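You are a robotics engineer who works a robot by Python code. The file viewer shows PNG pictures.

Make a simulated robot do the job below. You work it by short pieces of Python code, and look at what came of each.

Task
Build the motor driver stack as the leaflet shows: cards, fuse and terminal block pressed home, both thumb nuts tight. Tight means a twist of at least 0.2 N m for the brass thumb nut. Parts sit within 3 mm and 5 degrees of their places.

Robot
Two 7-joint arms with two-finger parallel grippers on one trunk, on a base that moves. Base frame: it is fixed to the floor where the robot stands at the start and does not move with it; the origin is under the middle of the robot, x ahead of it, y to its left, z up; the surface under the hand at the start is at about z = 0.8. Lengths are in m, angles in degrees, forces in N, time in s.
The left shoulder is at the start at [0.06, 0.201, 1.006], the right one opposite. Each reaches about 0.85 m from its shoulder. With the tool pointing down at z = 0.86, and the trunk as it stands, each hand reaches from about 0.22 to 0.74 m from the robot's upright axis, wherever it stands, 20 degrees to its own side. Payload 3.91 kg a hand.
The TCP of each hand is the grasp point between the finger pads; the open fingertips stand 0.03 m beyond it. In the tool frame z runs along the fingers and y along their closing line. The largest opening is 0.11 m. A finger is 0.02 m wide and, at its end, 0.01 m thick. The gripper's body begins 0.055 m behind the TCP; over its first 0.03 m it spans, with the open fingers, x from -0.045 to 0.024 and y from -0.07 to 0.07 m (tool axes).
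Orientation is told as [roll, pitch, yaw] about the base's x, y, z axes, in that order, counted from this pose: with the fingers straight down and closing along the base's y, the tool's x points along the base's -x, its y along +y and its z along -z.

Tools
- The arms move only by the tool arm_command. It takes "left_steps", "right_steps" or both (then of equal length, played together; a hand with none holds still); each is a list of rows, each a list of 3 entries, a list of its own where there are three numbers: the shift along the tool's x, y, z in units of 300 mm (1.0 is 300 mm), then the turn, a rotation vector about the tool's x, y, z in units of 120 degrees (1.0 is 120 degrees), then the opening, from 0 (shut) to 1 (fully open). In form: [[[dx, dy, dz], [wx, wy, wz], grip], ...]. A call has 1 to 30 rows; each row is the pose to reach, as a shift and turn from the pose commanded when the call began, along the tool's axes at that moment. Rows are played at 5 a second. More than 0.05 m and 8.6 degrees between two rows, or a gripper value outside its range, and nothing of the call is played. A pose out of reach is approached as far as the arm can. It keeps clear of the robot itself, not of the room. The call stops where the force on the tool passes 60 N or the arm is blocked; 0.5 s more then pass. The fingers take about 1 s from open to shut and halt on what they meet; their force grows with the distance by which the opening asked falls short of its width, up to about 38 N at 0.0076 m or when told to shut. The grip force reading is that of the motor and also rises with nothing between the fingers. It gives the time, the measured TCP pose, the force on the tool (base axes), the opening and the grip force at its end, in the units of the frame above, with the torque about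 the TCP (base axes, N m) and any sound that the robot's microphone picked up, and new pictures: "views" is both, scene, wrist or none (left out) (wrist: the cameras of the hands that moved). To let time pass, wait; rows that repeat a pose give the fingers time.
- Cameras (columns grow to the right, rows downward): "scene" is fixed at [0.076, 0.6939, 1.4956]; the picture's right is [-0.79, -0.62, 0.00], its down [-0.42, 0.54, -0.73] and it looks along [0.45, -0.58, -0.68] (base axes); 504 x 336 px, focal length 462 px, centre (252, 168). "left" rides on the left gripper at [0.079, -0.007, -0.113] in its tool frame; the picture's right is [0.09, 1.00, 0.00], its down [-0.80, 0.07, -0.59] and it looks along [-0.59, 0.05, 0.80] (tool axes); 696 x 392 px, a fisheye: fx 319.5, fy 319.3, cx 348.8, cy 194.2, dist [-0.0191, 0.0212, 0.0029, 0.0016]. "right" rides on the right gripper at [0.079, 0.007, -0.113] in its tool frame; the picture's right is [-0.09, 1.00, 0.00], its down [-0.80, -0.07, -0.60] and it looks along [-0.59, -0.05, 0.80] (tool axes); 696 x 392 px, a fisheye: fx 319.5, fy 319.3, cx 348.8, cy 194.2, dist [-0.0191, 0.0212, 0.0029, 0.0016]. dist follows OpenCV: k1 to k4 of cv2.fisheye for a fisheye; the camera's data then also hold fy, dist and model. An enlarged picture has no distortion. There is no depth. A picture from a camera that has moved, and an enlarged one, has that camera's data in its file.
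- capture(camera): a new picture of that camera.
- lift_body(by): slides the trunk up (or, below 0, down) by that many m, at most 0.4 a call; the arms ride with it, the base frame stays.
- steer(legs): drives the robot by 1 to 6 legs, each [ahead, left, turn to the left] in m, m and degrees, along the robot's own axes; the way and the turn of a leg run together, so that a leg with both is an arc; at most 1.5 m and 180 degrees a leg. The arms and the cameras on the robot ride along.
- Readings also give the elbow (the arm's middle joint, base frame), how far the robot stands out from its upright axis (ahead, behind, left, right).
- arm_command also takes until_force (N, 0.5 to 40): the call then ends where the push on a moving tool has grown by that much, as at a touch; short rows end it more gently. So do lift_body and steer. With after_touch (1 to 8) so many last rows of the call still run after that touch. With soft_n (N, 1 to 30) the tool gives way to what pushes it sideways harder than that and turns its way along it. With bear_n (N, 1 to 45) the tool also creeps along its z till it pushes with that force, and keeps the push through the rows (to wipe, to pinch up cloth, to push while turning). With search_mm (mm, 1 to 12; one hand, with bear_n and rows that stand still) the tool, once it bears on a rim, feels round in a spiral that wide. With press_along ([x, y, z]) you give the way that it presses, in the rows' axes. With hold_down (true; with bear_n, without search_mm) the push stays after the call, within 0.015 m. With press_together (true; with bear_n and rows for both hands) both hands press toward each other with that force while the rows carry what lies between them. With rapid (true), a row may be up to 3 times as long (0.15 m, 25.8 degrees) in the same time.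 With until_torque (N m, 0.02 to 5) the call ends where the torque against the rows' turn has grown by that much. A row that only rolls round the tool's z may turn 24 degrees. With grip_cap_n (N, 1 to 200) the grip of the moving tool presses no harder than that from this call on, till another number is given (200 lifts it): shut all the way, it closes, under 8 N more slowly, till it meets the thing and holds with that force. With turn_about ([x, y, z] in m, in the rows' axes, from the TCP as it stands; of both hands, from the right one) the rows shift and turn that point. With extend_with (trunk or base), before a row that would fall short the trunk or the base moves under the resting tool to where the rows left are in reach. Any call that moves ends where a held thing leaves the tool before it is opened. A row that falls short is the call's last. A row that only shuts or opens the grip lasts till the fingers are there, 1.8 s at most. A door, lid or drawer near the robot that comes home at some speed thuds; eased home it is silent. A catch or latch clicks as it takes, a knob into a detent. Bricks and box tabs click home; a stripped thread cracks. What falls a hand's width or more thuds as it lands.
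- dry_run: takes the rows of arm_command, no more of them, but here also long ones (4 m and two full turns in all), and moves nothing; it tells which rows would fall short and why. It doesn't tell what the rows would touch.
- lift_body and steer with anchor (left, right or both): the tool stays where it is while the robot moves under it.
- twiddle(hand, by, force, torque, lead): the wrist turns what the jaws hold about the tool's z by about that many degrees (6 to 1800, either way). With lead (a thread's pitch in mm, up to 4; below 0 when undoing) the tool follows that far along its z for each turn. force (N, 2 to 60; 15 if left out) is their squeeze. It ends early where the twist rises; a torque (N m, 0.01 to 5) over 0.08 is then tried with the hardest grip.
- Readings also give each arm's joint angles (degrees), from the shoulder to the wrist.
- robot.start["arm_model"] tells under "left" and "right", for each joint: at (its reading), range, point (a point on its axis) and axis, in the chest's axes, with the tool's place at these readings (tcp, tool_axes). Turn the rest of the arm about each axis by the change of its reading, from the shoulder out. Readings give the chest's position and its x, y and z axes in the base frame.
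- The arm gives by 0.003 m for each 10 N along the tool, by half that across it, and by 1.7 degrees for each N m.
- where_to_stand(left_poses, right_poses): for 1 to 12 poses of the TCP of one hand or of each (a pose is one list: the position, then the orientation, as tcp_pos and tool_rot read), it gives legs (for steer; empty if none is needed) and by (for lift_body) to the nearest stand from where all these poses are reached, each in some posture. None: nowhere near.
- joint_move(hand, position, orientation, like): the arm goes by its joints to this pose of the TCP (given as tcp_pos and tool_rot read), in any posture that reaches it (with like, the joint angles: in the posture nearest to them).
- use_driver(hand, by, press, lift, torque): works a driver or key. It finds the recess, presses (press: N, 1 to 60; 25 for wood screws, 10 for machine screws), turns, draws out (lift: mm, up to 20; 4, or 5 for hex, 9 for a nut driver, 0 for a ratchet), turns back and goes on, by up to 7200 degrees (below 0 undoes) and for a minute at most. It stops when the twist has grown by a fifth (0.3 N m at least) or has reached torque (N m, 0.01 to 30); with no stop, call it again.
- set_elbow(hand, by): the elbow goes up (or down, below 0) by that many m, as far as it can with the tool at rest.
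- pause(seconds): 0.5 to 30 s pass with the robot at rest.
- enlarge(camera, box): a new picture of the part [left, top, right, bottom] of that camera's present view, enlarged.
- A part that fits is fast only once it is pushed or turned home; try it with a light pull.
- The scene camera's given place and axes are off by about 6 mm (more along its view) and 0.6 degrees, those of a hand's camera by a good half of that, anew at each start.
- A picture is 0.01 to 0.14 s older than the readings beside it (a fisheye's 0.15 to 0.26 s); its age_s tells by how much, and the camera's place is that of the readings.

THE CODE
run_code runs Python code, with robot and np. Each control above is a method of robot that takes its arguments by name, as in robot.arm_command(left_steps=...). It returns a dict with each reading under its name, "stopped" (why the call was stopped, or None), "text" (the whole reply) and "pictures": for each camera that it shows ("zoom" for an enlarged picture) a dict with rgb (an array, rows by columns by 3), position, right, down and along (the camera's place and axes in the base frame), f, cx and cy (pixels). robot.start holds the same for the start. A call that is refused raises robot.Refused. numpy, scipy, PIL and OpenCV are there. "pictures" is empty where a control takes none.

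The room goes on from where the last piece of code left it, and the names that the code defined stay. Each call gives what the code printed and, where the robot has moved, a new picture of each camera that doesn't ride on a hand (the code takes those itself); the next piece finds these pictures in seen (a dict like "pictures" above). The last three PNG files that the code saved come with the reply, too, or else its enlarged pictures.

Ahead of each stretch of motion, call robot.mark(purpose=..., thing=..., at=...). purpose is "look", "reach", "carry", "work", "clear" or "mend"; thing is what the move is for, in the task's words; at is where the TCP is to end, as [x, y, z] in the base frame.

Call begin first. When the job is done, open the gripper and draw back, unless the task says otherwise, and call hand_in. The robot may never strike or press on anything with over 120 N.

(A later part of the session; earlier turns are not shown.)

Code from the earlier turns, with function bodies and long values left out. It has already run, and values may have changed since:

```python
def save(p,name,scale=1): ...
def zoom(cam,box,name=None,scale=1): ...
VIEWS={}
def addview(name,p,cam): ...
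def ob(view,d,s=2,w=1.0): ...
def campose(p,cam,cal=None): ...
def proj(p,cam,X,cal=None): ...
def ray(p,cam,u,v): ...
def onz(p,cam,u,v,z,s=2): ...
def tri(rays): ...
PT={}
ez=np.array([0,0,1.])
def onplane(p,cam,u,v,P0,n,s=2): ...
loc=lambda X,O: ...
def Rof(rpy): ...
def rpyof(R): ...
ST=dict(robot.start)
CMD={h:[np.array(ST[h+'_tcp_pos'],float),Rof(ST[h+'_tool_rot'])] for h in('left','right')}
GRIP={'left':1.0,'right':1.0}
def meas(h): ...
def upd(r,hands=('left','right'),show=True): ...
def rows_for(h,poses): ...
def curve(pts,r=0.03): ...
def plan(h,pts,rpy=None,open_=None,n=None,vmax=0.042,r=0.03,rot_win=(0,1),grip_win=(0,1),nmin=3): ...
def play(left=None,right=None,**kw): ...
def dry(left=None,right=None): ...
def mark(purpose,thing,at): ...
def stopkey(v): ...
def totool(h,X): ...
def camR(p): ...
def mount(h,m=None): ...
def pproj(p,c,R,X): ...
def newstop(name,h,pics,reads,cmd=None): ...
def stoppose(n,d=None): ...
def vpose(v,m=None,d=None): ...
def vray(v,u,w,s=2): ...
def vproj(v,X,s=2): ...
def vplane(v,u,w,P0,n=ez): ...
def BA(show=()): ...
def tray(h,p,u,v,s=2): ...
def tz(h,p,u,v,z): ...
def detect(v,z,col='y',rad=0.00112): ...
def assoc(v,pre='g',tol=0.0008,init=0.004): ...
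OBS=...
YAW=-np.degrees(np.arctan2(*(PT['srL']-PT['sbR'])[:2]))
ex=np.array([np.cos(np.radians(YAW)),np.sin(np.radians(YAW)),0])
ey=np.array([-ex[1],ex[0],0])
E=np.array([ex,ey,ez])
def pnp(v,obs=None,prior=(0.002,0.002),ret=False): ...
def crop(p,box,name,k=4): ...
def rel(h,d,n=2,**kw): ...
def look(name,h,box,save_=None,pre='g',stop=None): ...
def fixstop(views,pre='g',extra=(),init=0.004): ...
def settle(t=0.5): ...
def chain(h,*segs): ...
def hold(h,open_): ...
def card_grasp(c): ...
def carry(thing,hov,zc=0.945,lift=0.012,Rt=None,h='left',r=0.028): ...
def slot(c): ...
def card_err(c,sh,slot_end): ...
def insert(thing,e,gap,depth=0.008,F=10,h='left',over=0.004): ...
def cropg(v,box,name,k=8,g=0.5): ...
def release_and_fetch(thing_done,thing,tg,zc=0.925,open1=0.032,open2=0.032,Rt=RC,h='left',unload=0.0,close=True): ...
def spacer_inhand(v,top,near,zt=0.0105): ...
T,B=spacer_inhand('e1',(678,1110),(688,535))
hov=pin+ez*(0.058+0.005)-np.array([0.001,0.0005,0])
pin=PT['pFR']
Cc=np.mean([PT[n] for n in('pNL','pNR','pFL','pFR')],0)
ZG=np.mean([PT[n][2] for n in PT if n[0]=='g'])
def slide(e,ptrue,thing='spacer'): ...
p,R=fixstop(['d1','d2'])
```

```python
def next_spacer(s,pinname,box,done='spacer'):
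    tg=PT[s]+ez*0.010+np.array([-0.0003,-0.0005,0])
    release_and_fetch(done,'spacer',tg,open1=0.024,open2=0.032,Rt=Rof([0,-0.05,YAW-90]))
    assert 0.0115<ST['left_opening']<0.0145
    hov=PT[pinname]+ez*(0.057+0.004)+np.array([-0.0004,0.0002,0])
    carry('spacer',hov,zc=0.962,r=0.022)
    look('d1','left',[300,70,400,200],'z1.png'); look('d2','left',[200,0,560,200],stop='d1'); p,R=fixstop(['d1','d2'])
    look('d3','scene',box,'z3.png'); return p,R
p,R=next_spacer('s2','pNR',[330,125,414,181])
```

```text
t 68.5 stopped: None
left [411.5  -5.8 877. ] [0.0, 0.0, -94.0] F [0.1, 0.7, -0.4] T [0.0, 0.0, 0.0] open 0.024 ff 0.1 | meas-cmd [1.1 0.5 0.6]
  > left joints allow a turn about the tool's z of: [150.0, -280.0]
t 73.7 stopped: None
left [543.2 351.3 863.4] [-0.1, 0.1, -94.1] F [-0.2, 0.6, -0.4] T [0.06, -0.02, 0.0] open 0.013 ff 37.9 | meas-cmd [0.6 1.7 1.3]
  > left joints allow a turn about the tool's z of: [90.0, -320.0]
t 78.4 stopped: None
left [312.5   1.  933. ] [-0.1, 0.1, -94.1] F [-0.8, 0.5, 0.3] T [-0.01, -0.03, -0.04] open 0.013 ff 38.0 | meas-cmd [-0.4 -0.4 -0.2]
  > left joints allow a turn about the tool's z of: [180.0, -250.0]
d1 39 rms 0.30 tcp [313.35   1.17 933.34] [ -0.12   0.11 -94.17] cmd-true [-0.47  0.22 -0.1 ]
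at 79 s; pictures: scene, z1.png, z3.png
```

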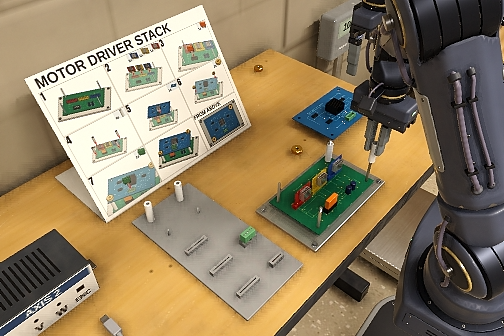

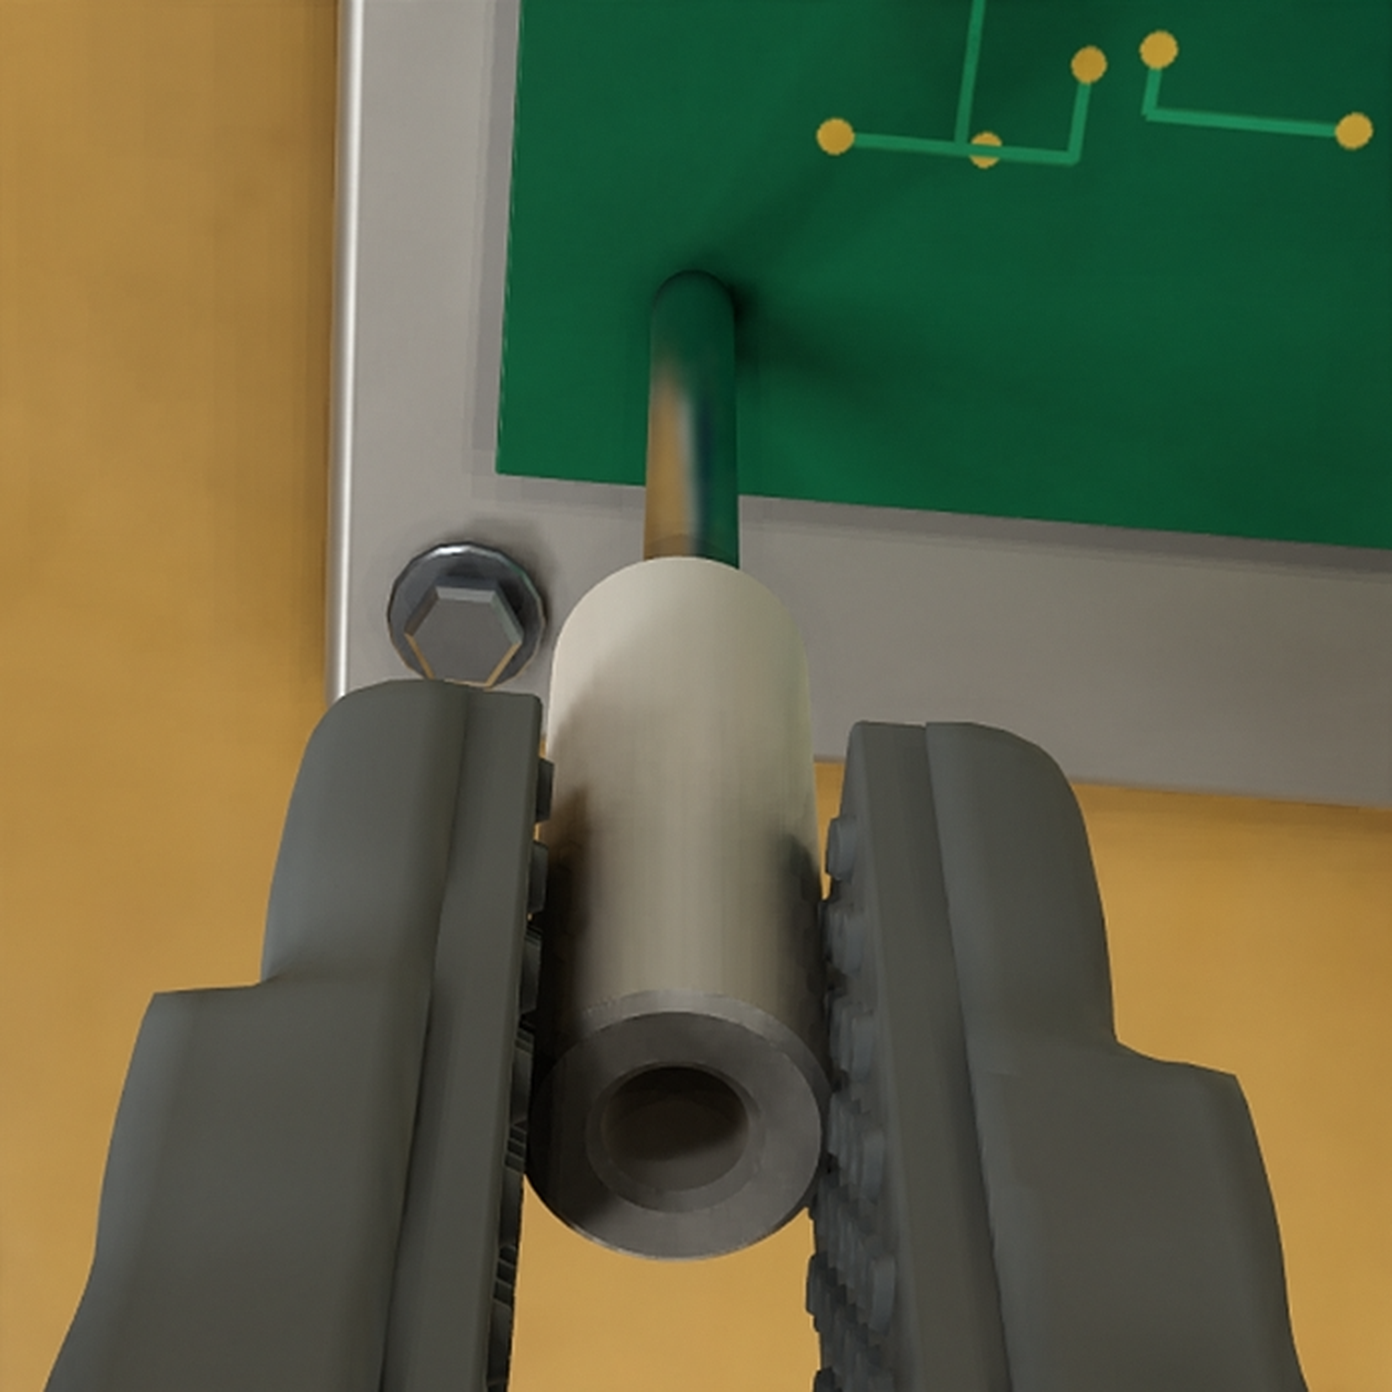

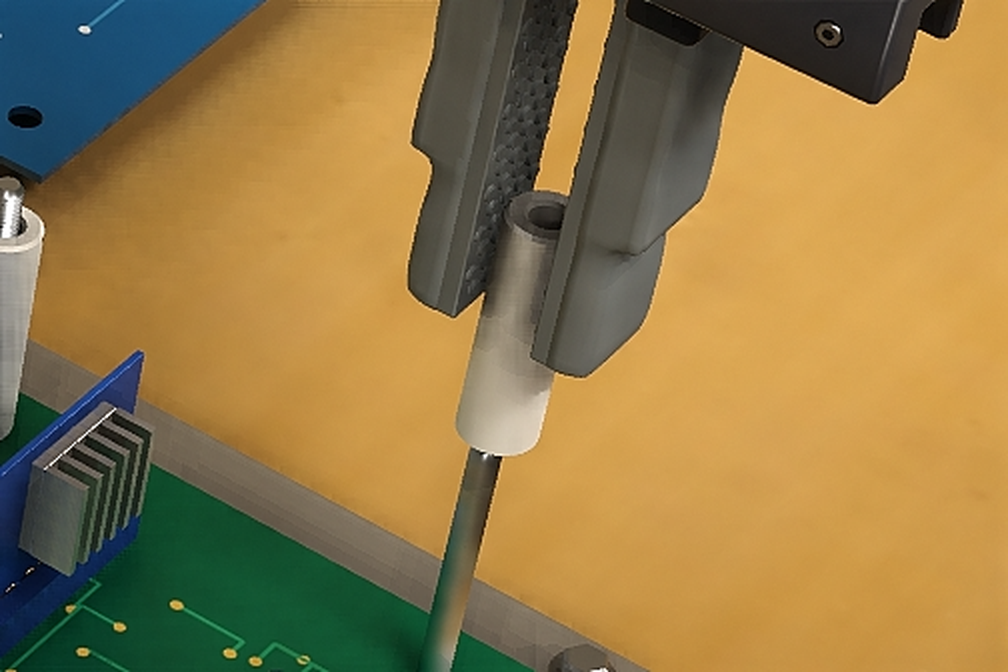

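```python
def spacer_err(pinname,top,near,stop_):
    p,R=stoppose('d1'); pin=PT[pinname]
    Tt=tri([vray('d3',*stop_),vray('d1',*top)]); zt=np.clip(p[2]-Tt[2],0.0092,0.0112)
    T=vplane('d1',*top,p[2]-zt); B=vplane('d1',*near,p[2]-zt-0.046)-ey*0.007
    print('tri',loc(Tt,pin),'T',loc(T,pin),'B',loc(B,pin)); return E@(0.65*B+0.35*T-pin)
e=spacer_err('pNR',(674,1137),(687,557),(545,214)); print(e)
assert np.abs(e[:2]).max()<0.002
r=slide(e,p)
```

```text
tri [ 0.1 -0.6 51.2] T [-0.1 -0.8 51.2] B [-0.4 -0.9  5.2]
[-0.0002812  -0.0008676   0.02134726]
t 81.7 stopped: None
left [314.7   2.3 877.4] [-0.1, 0.1, -94.2] F [0.4, -0.2, 0.0] T [-0.05, -0.01, -0.02] open 0.013 ff 37.7 | meas-cmd [1.5 0.1 0.7]
  > left joints allow a turn about the tool's z of: [170.0, -270.0]
at 82 s; pictures: scene
```

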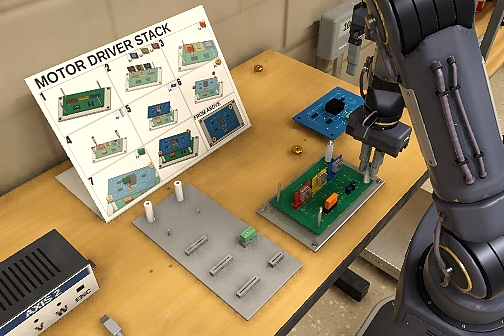

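```python
p,R=next_spacer('s3','pFL',[240,150,324,206])
```

```text
t 83.4 stopped: None
left [313.8   2.5 877. ] [-0.2, 0.1, -94.2] F [-0.1, 1.4, 0.5] T [0.0, -0.02, 0.03] open 0.0239 ff 0.0 | meas-cmd [0.6 0.3 0.3]
  > left joints allow a turn about the tool's z of: [170.0, -270.0]
t 88.2 stopped: None
left [592.6 271.7 862.7] [0.0, 0.3, -94.2] F [-0.3, -0.1, -0.1] T [-0.02, -0.01, 0.01] open 0.0127 ff 38.1 | meas-cmd [0.6 0.9 0.4]
  > left joints allow a turn about the tool's z of: [100.0, -300.0]
t 91.5 stopped: None
left [423.7 163.5 933.5] [-0.1, 0.3, -94.2] F [0.1, -0.4, -0.5] T [0.06, -0.02, 0.0] open 0.0127 ff 37.5 | meas-cmd [ 0.8 -0.1  0.2]
  > left joints allow a turn about the tool's z of: [120.0, -310.0]
Traceback (most recent call last):
  File "code48", line 2, in <module>
    p,R=next_spacer('s3','pFL',[240,150,324,206])
        ~~~~~~~~~~~^^^^^^^^^^^^^^^^^^^^^^^^^^^^^^
  File "code46", line 8, in next_spacer
    look('d1','left',[300,70,400,200],'z1.png'); look('d2','left',[200,0,560,200],stop='d1'); p,R=fixstop(['d1','d2'])
                                                                                                  ~~~~~~~^^^^^^^^^^^^^
  File "code26", line 13, in fixstop
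    s=VIEWS[views[0]]['stop']; obs=sum([assoc(v,pre,init=init) for v in views],[]) if pre else []
                                        ~~~~~^^^^^^^^^^^^^^^^^
  File "code23", line 39, in assoc
    best=max(dif,key=lambda d:(np.linalg.norm(dif-d,axis=1)<tol).sum()); best=dif[np.linalg.norm(dif-best,axis=1)<tol].mean(0)
ValueError: max() iterable argument is empty
at 92 s; pictures: scene, z1.png
```

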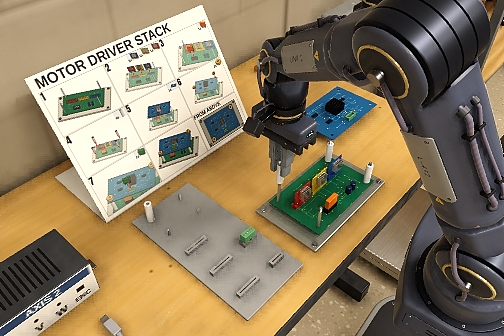

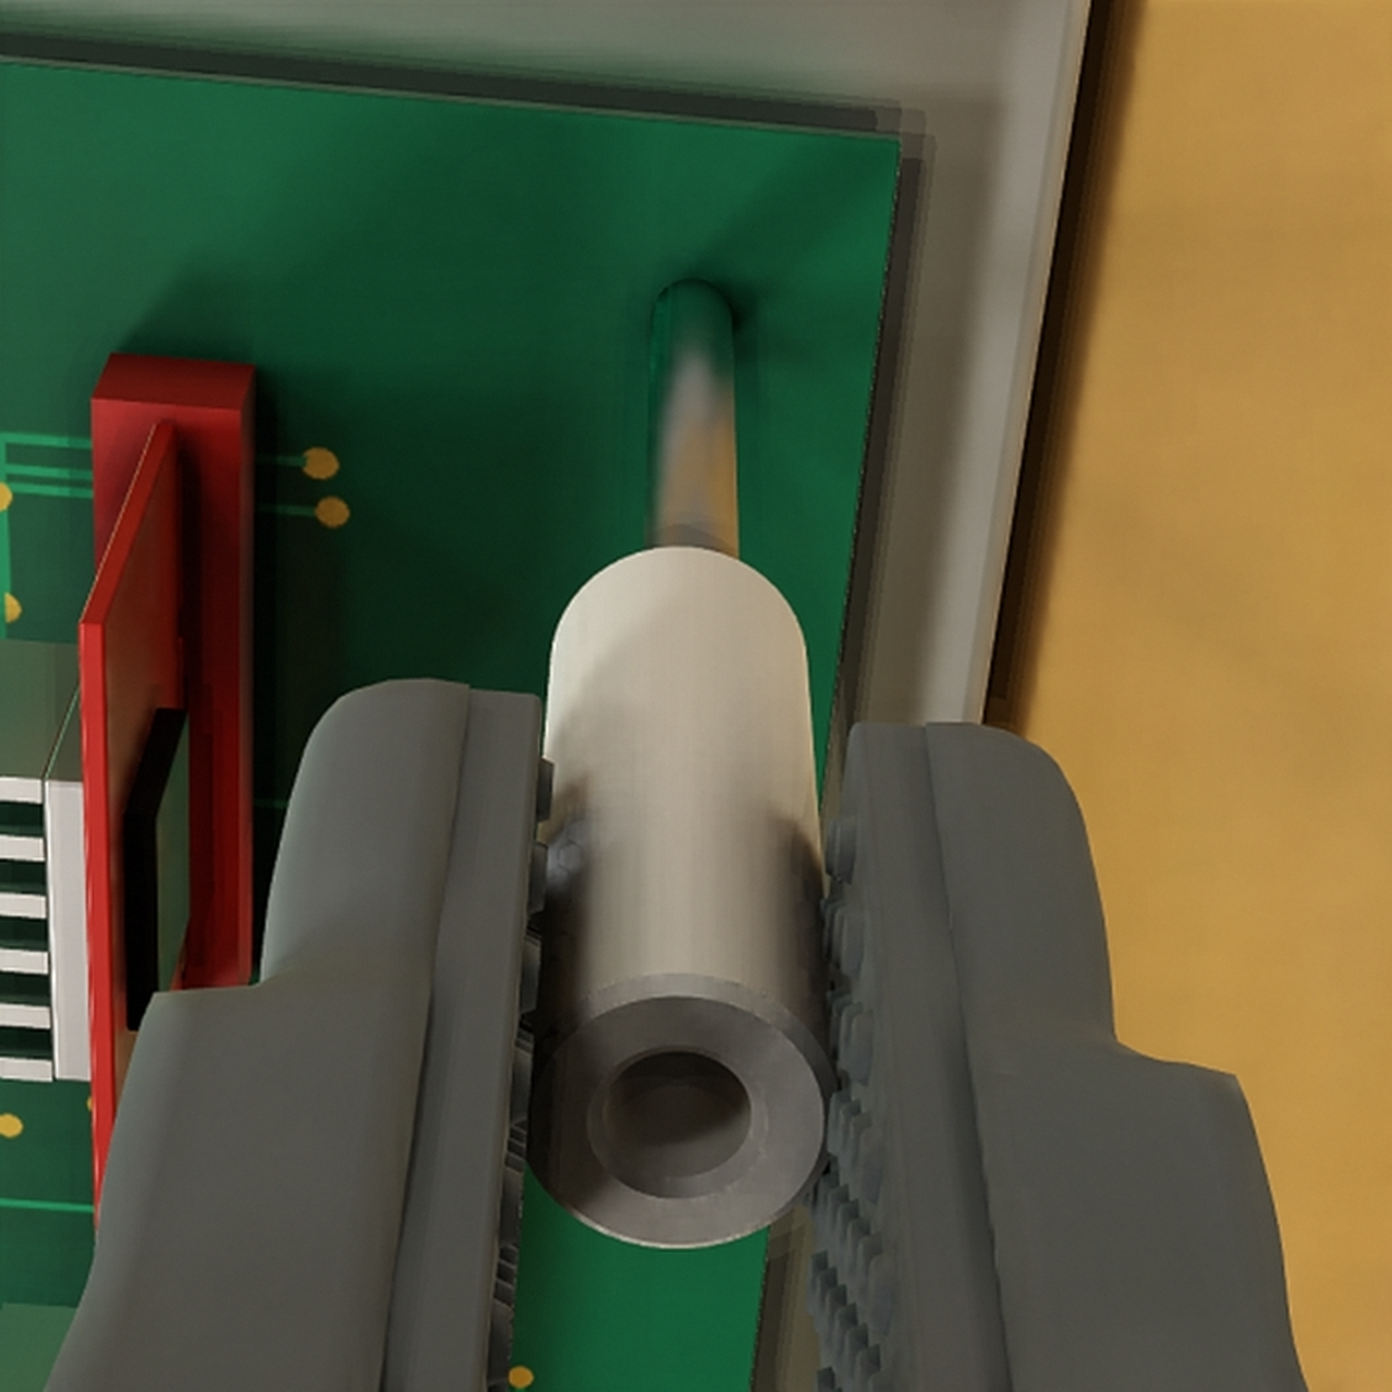

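```python
_assoc=assoc
def assoc(v,*a,**k):
    try: return _assoc(v,*a,**k)
    except ValueError: return []
look('d2','left',[170,60,370,240],stop='d1'); p,R=fixstop(['d1','d2'])
look('d3','scene',[240,150,324,206],'z3.png');
```

```text
d1 25 rms 0.40 tcp [423.1  163.68 932.77] [ -0.03   0.31 -94.25] cmd-true [-0.18 -0.06  0.53]
at 92 s; pictures: z3.png
```

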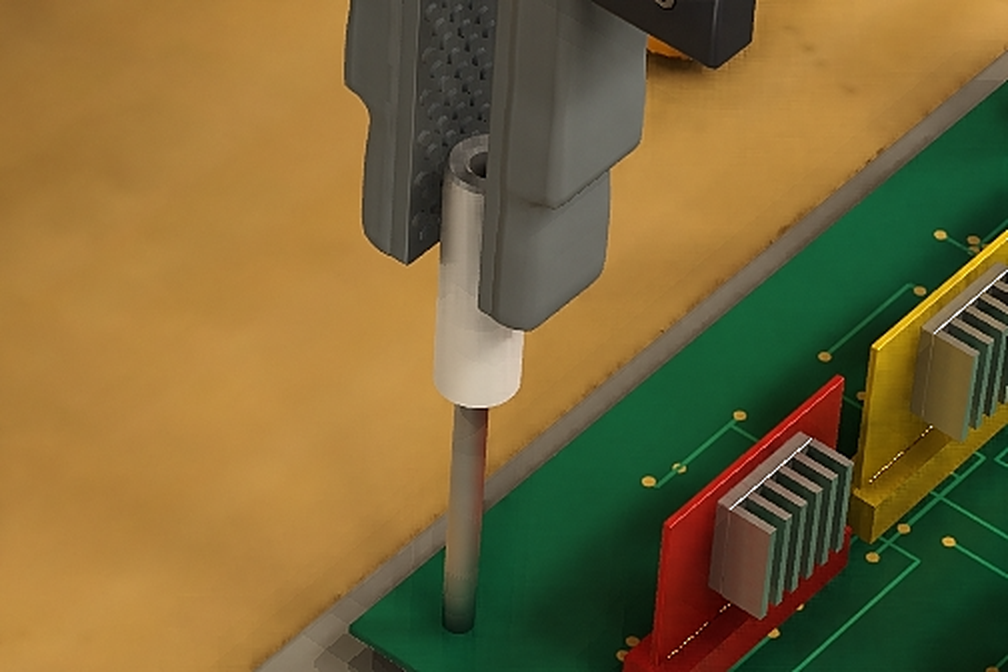

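```python
e=spacer_err('pFL',(676,1123),(684,547),(490,164)); print(e)
assert np.abs(e[:2]).max()<0.002
r=slide(e,p)
```

```text
tri [-0.3  0.  50.3] T [-0.3 -0.  50.3] B [-0.8 -0.   4.3]
[-0.00063358 -0.00000973  0.02044494]
t 94.9 stopped: None
left [423.7 163.8 878.2] [-0.1, 0.3, -94.3] F [-0.7, -0.9, 0.5] T [-0.04, 0.02, -0.05] open 0.0127 ff 37.7 | meas-cmd [0.1 0.2 0.9]
  > left joints allow a turn about the tool's z of: [130.0, -310.0]
at 95 s; pictures: scene
```

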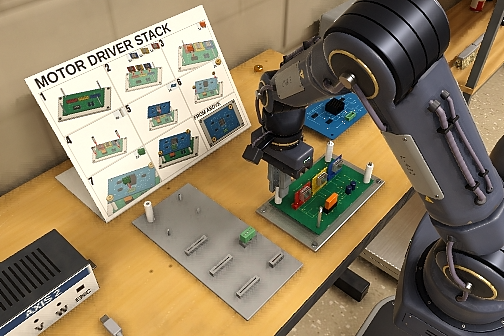

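```python
tg=PT['s4']+ez*0.010+np.array([-0.0003,-0.0005,0])
release_and_fetch('spacer','spacer',tg,open1=0.024,open2=0.032,Rt=Rof([0,-0.3,YAW-89.9]))
assert 0.0115<ST['left_opening']<0.0145
hov=PT['pNL']+ez*(0.057+0.004)+np.array([-0.0002,0.0002,0])
carry('spacer',hov,zc=0.962,r=0.022)
look('d1','left',[300,70,400,200],'z1.png'); look('d2','left',[330,60,560,240],stop='d1'); p,R=fixstop(['d1','d2'])
look('d3','scene',[280,172,364,228],'z3.png');
```

```text
t 95.6 stopped: None
left [422.6 165.  878.1] [-0.1, 0.3, -94.2] F [-0.1, 0.0, 0.8] T [0.0, 0.01, -0.02] open 0.0237 ff 0.1 | meas-cmd [-1.   1.4  0.8]
  > left joints allow a turn about the tool's z of: [130.0, -310.0]
t 99.4 stopped: None
left [597.1 345.8 864.4] [-0.1, 0.0, -94.0] F [0.2, -0.6, -0.5] T [0.0, -0.01, 0.03] open 0.0128 ff 37.7 | meas-cmd [-0.1  0.2  1.9]
  > left joints allow a turn about the tool's z of: [90.0, -300.0]
t 103.5 stopped: None
left [324.4 172.3 936.6] [-0.1, 0.1, -93.9] F [0.0, 0.2, -0.2] T [0.0, 0.01, 0.01] open 0.0128 ff 38.5 | meas-cmd [-0.8  1.7  0.6]
  > left joints allow a turn about the tool's z of: [120.0, -230.0]
d1 23 rms 0.35 tcp [325.06 171.09 936.14] [ -0.05  -0.01 -94.01] cmd-true [ 0.14 -0.51 -0.15]
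at 104 s; pictures: scene, z1.png, z3.png
```

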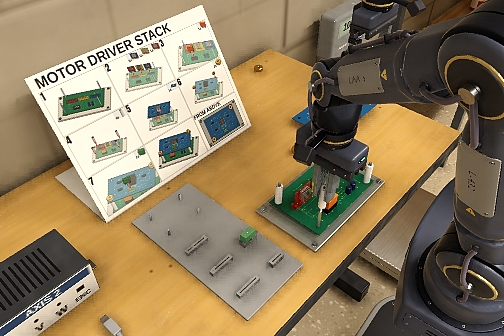

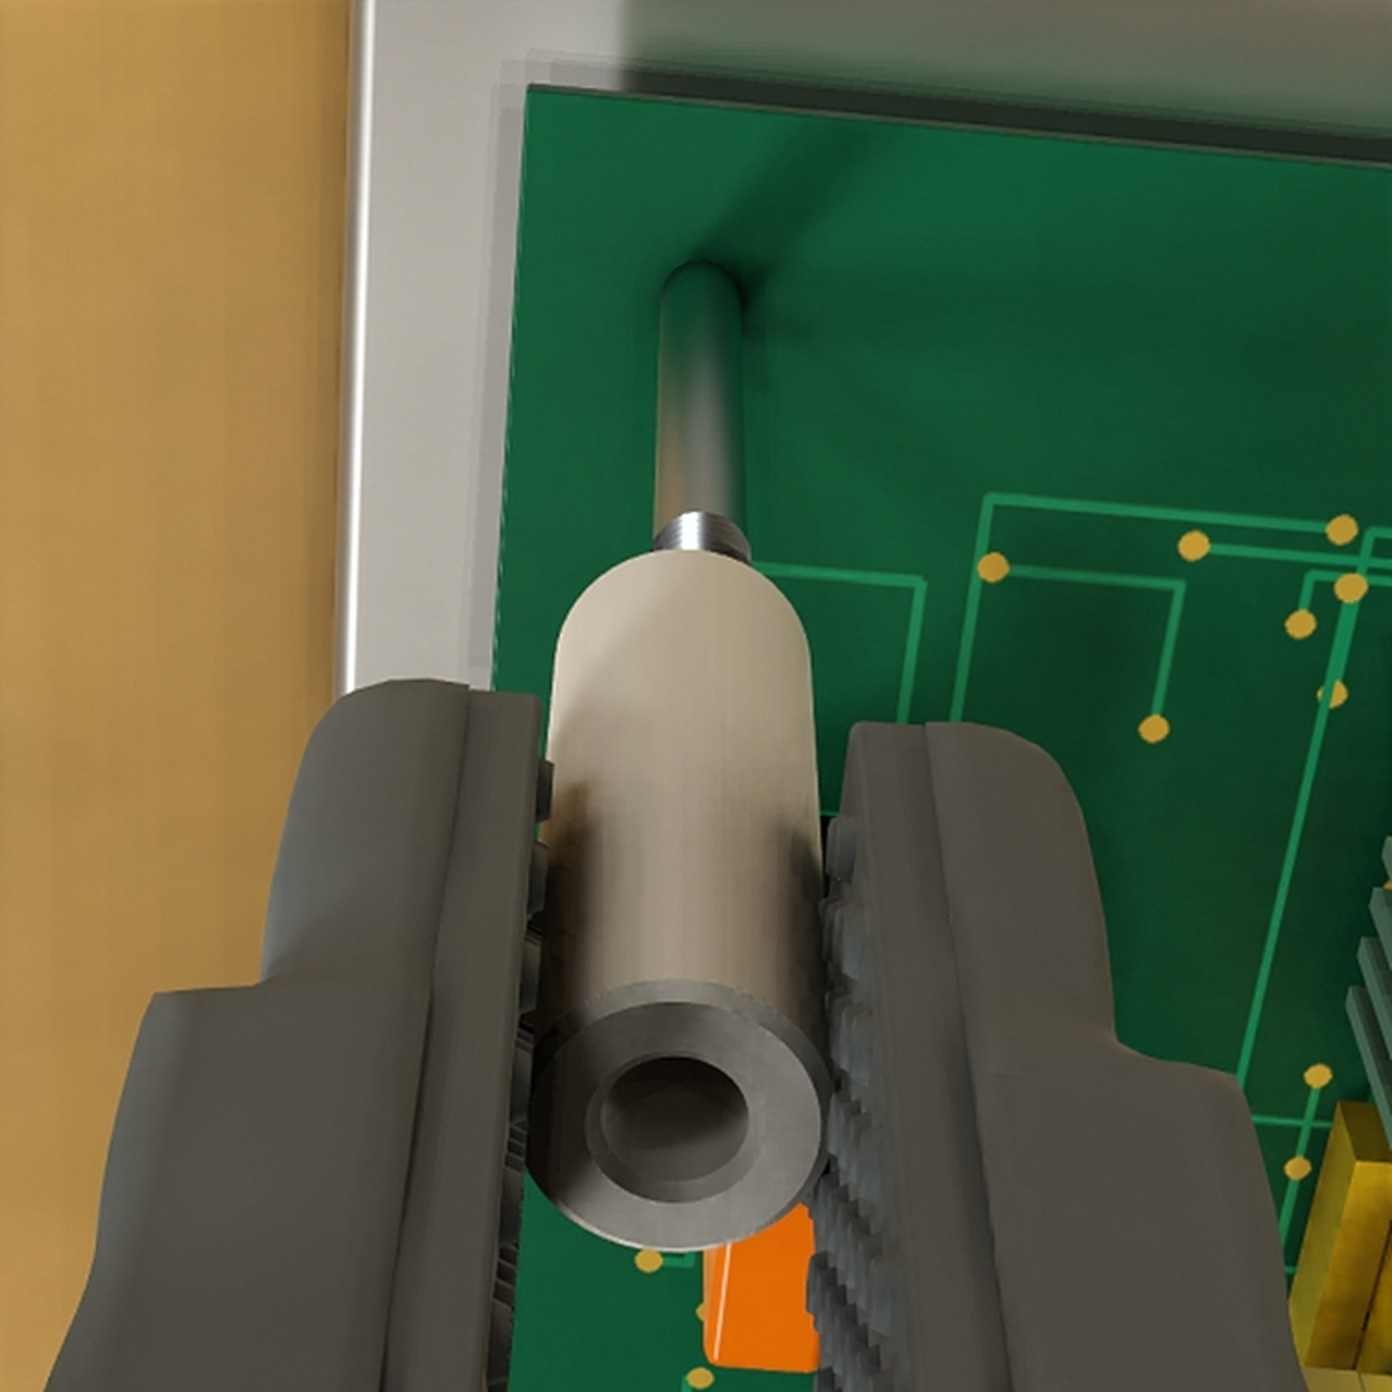

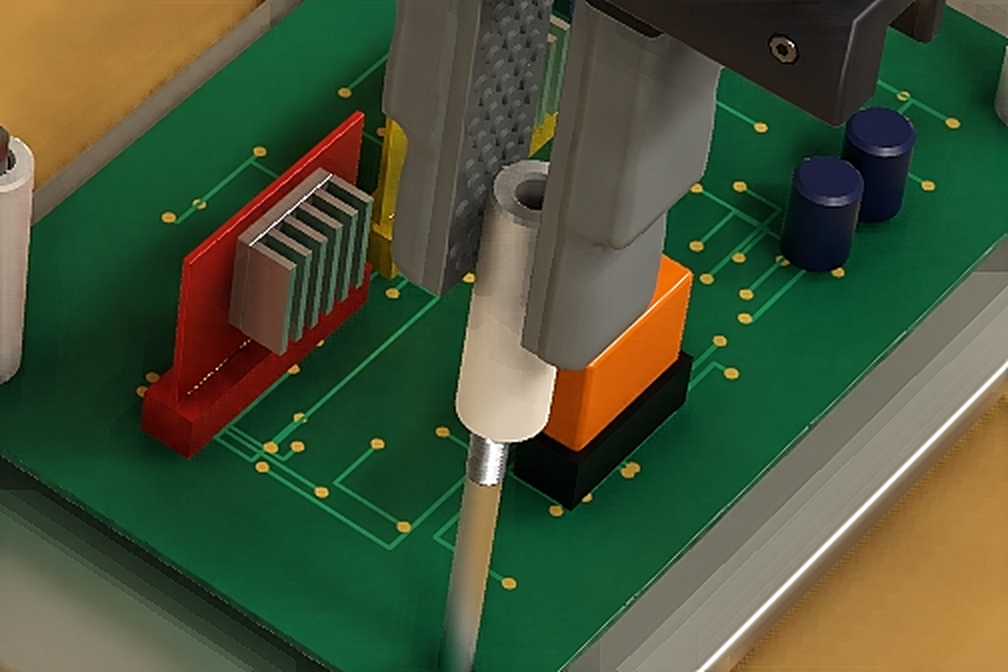

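```python
e=spacer_err('pNL',(674,1128),(689,550),(536,190)); print(e)
assert np.abs(e[:2]).max()<0.002
r=slide(e,p)
H=np.array([PT[n] for n in('hNL','hNR','hFL','hFR')]); Hc=H.mean(0); print(Hc,[loc(x,Hc) for x in H])
print('yaw blue',-np.degrees(np.arctan2(*((H[0]-H[1])+(H[2]-H[3]))[:2])),'pins',-np.degrees(np.arctan2(*((PT['pNL']-PT['pNR'])+(PT['pFL']-PT['pFR']))[:2])))
look('f1','right',[300,65,420,175],'z1.png',stop='R1')
look('f2','scene',[292,85,376,141],'z2.png');
```

```text
tri [-0.6  0.4 51.5] T [-0.6  0.4 51.5] B [-0.7  0.2  5.5]
[-0.00068407  0.00025569  0.02156202]
t 107.0 stopped: None
left [325.4 170.2 877.9] [-0.1, 0.1, -93.9] F [-0.1, 1.4, 0.3] T [0.01, 0.05, 0.0] open 0.0128 ff 37.9 | meas-cmd [-0.5 -0.1  1.3]
  > left joints allow a turn about the tool's z of: [150.0, -320.0]
[ 0.49442852 -0.18259926  0.81563473] [array([-49. ,  84.9,  -0. ]), array([-49. , -84.9,   0.1]), array([49., 85., -0.]), array([ 48.9, -85. ,  -0. ])]
yaw blue -4.150250995197073 pins -4.139664866060306
at 107 s; pictures: scene, z1.png, z2.png
```

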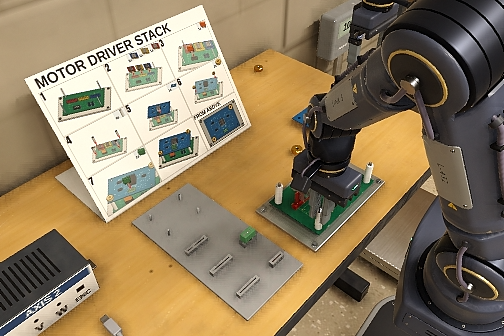

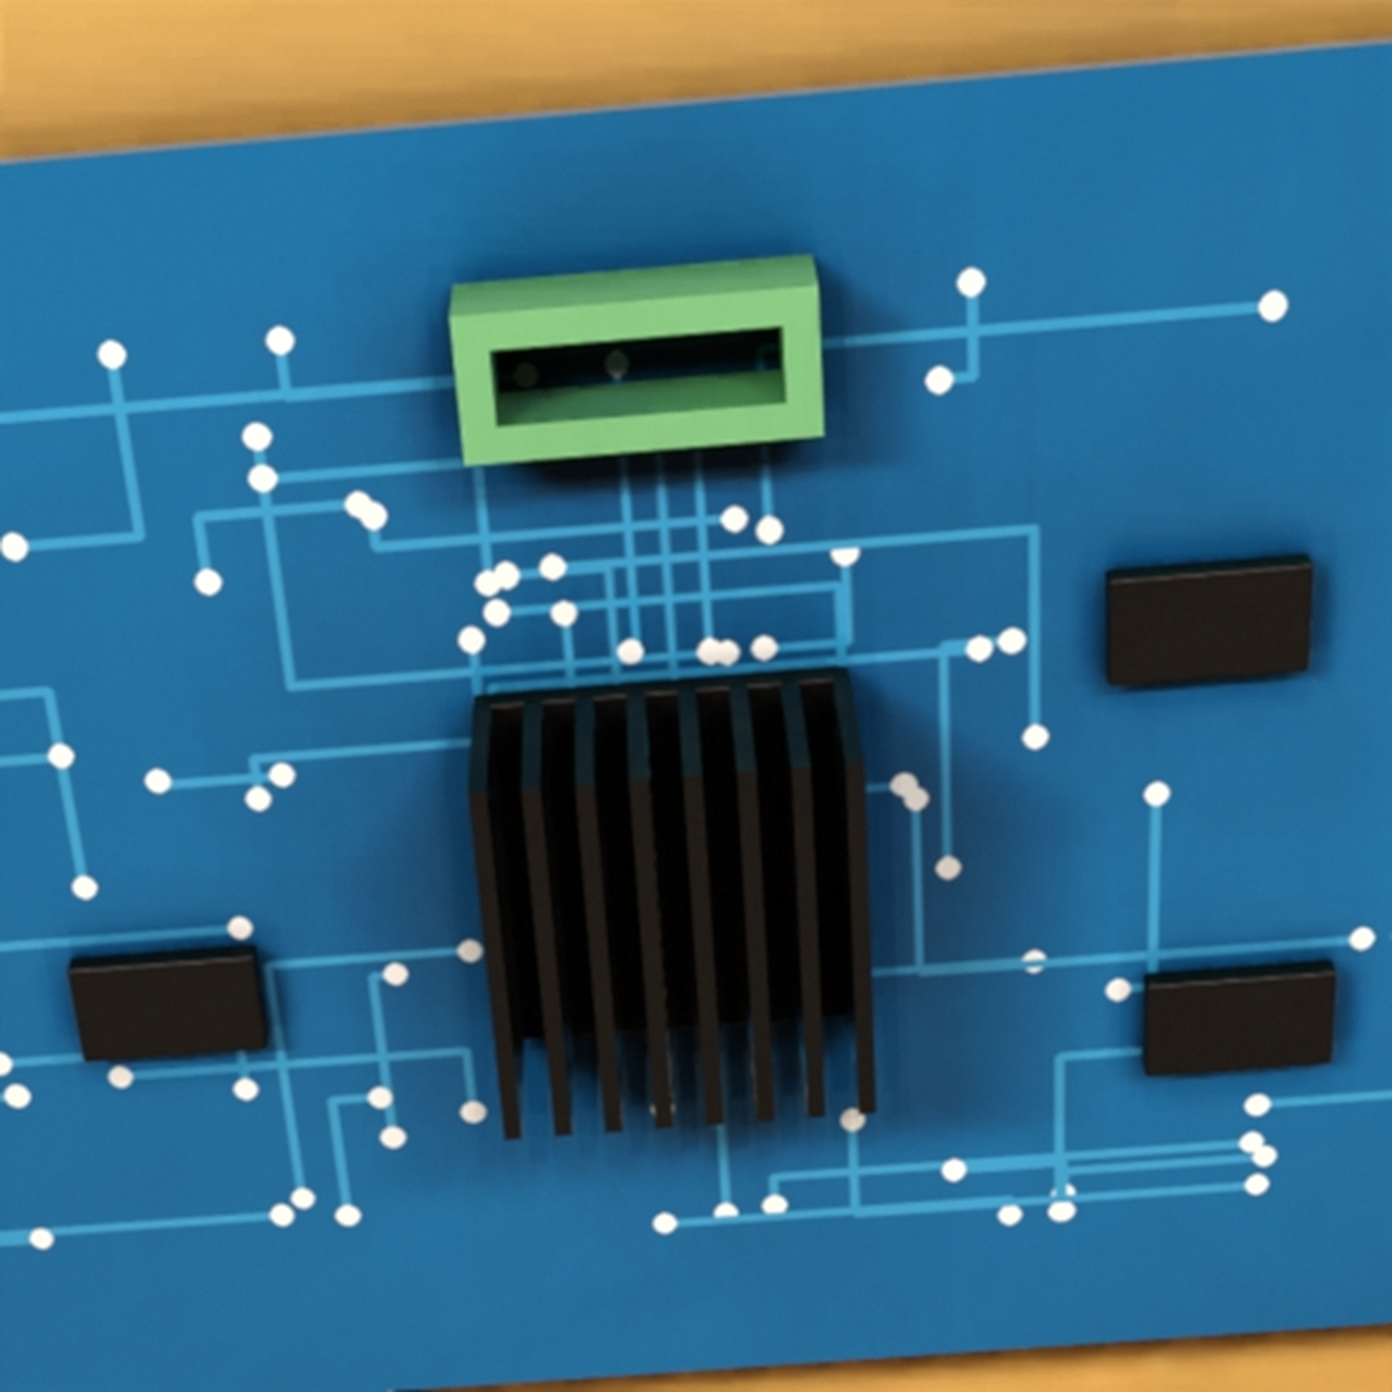

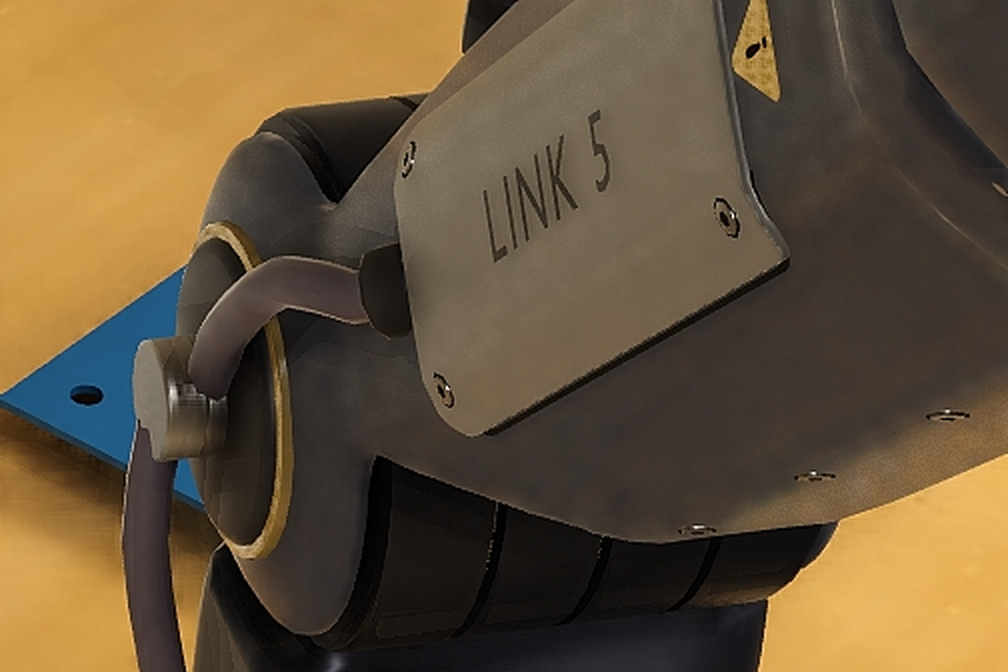

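```python
ZU=np.mean([PT[n][2] for n in PT if n[0]=='u'])
OBS[:]=[o for o in OBS if o[1][0]!='u']
for n in [n for n in PT if n[0]=='u']: del PT[n]
for v in ['b1','zbl','zr2','zl4']:
    D=detect(v,ZU,'w'); print(v,len(D))
    for u,vv,X,_ in D:
        gs=[n for n in PT if n[0]=='u']; dd=[np.linalg.norm(PT[n]-X) for n in gs]
        if dd and min(dd)<0.001: n=gs[int(np.argmin(dd))]
        elif v in('b1',): n='u%d'%(len(gs)+1); PT[n]=X
        else: continue
        OBS.append((v,n,u,vv,1.5))
print(ZU,len([n for n in PT if n[0]=='u']))
look('f1','right',[300,65,420,175]); look('f3','right',[240,55,470,190],stop='f1'); pR,RR=fixstop(['f1','f3'],'u')
hs=[tri([vray('f1',*a),vray('zbl',*b)]) for a,b in [((864,764),(547,298)),((875,1112),(428,243)),((471,793),(629,236)),((505,1139),(511,186))]]
print([loc(x,Hc) for x in hs])
so=[tri([vray('f1',*a),vray('zbl',*b)]) for a,b in [((490,351),(728,346)),((782,326),(668,393)),((786,402),(648,382)),((497,427),(708,337))]]
print([loc(x,Hc) for x in so])
print('hole dia',np.linalg.norm(vplane('b1',175,532,ZU)-vplane('b1',214,532,ZU)),[loc(vplane('b1',u,v,ZU),Hc) for u,v in [(102,461),(1284,357),(1204,1003),(261,1068)]])
```

```text
b1 53
zbl 40
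zr2 42
zl4 41
0.8159025836586704 53
f1 88 rms 0.42 tcp [ 438.7  -180.7  1000.27] [-0.02  0.06 -3.95] cmd-true [ 1.3   0.7  -0.27]
[array([-12.8,  17. ,  22.7]), array([21. , 16.9, 22.2]), array([-13.1, -16.5,  23.1]), array([ 21. , -16.9,  21.7])]
[array([-46. , -12. ,   9.8]), array([-45.6,  12.2,   9.1]), array([-39.8,  12.2,   9.5]), array([-40. , -12.1,   9.7])]
hole dia 0.006701106273717893 [array([-61.8, -97.4,   0.3]), array([-61.9,  97.8,   0.3]), array([61.5, 97.9,  0.3]), array([ 61.5, -97.7,   0.3])]
at 107 s; pictures: 179_zoom.png, 180_zoom.png
```

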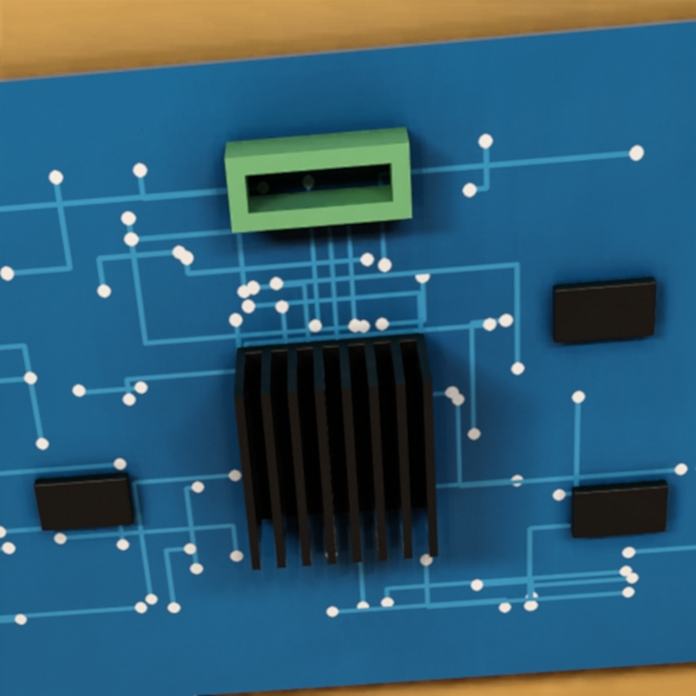

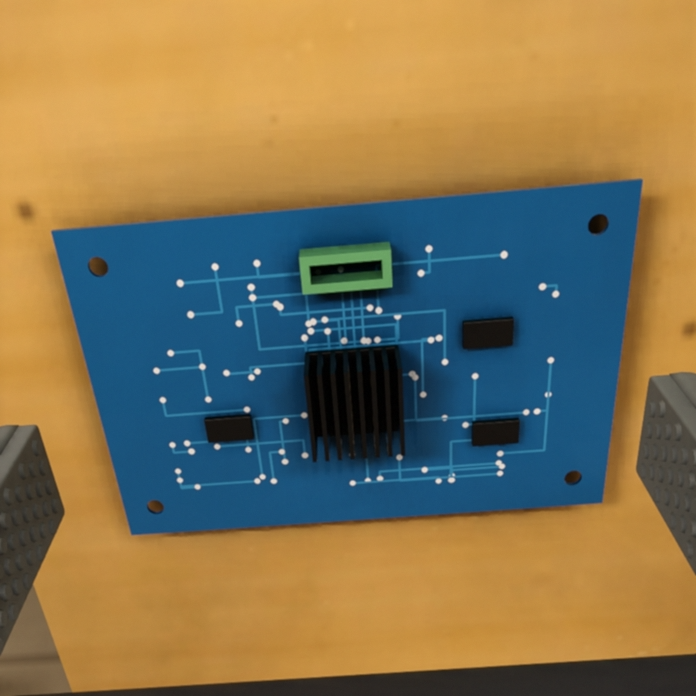

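```python
tb=(PT['t1']+PT['t5'])/2
p=CMD['left'][0]; park=np.array([tb[0],tb[1],0.965])
mark('clear','spacer',park)
ps=chain('left',lambda:hold('left',0.024),lambda:plan('left',[[p[0],p[1],0.945],park],open_=0.034,r=0.03,grip_win=(.5,1),vmax=0.036))
play(left=ps)
CMD['right'][0]=pR.copy()
tg=Hc+ex*0.003; tg[2]=ZU+0.034
mark('reach','blue board',tg)
ps=plan('right',[tg+ez*0.075,tg+ez*0.03],Rof([0,-0.05,YAW]),0.056,r=0.03,grip_win=(0,.8),vmax=0.036)
play(right=ps); settle()
look('f1','right',[260,40,460,220],'z1.png'); look('f3','right',[120,30,600,240],stop='f1'); pR,RR=fixstop(['f1','f3'],'u'); print(loc(pR,Hc))
```

```text
t 110.1 stopped: None
left [416.7 269.5 965.1] [0.0, 0.1, -94.1] F [-0.2, -0.3, 0.5] T [-0.02, 0.01, 0.01] open 0.0337 ff 0.1 | meas-cmd [-0.3  0.4  0.1]
  > left joints allow a turn about the tool's z of: [90.0, -260.0]
t 111.7 stopped: None
right [ 499.7 -182.9  879.2] [-0.4, 0.1, -3.9] F [-0.5, 0.7, -0.5] T [0.01, 0.01, -0.04] open 0.0561 ff 0.0 | meas-cmd [ 2.3 -0.1 -0.7]
  > right joints allow a turn about the tool's z of: [210.0, -220.0]
f1 67 rms 0.48 tcp [ 498.38 -182.49  879.72] [-0.32  0.02 -3.97] cmd-true [-0.96 -0.33  0.18]
[ 3.9  0.4 64.1]
at 112 s; pictures: scene, z1.png
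```

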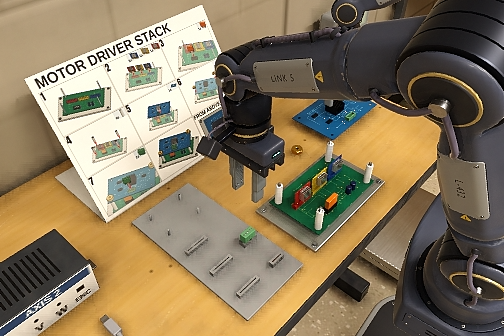

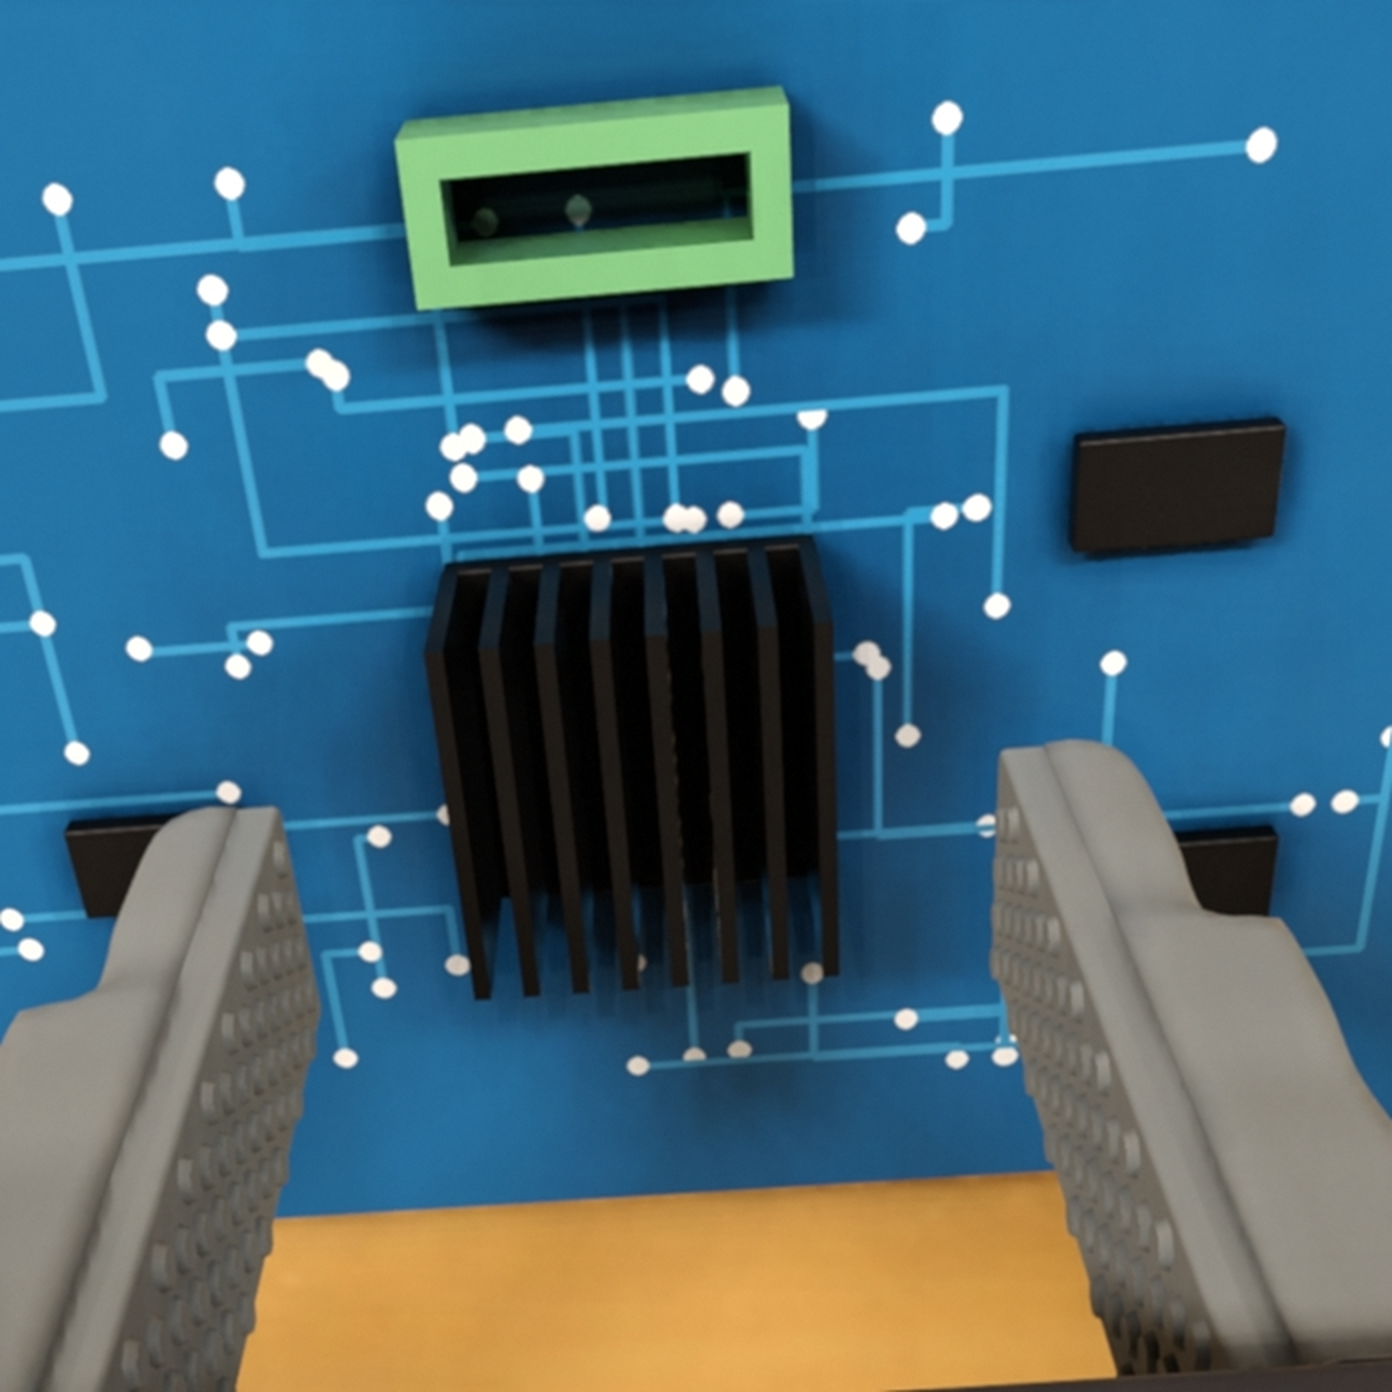

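```python
CMD['right']=[pR.copy(),RR.copy()]
tg=Hc+ex*0.0035; tg[2]=ZU+0.034
mark('reach','blue board',tg)
ps=chain('right',lambda:plan('right',[tg],Rof([0,0,YAW]),0.046,n=4),lambda:hold('right',0))
play(right=ps); settle()
look('f1','right',[260,40,460,220]); look('f3','right',[120,30,600,240],'z1.png',stop='f1'); pR,RR=fixstop(['f1','f3'],'u'); print(loc(pR,Hc))
```

```text
t 114.4 stopped: None
right [ 496.4 -183.1  849.8] [0.3, 0.2, -4.3] F [0.4, 0.7, 1.1] T [-0.01, 0.0, 0.03] open 0.0331 ff 38.7 | meas-cmd [-1.5 -0.2 -0.1]
  > right joints allow a turn about the tool's z of: [210.0, -220.0]
f1 56 rms 0.53 tcp [ 497.22 -182.87  849.45] [ 0.28  0.16 -4.32] cmd-true [0.7  0.01 0.45]
[ 2.8 -0.1 33.8]
at 115 s; pictures: scene, z1.png
```

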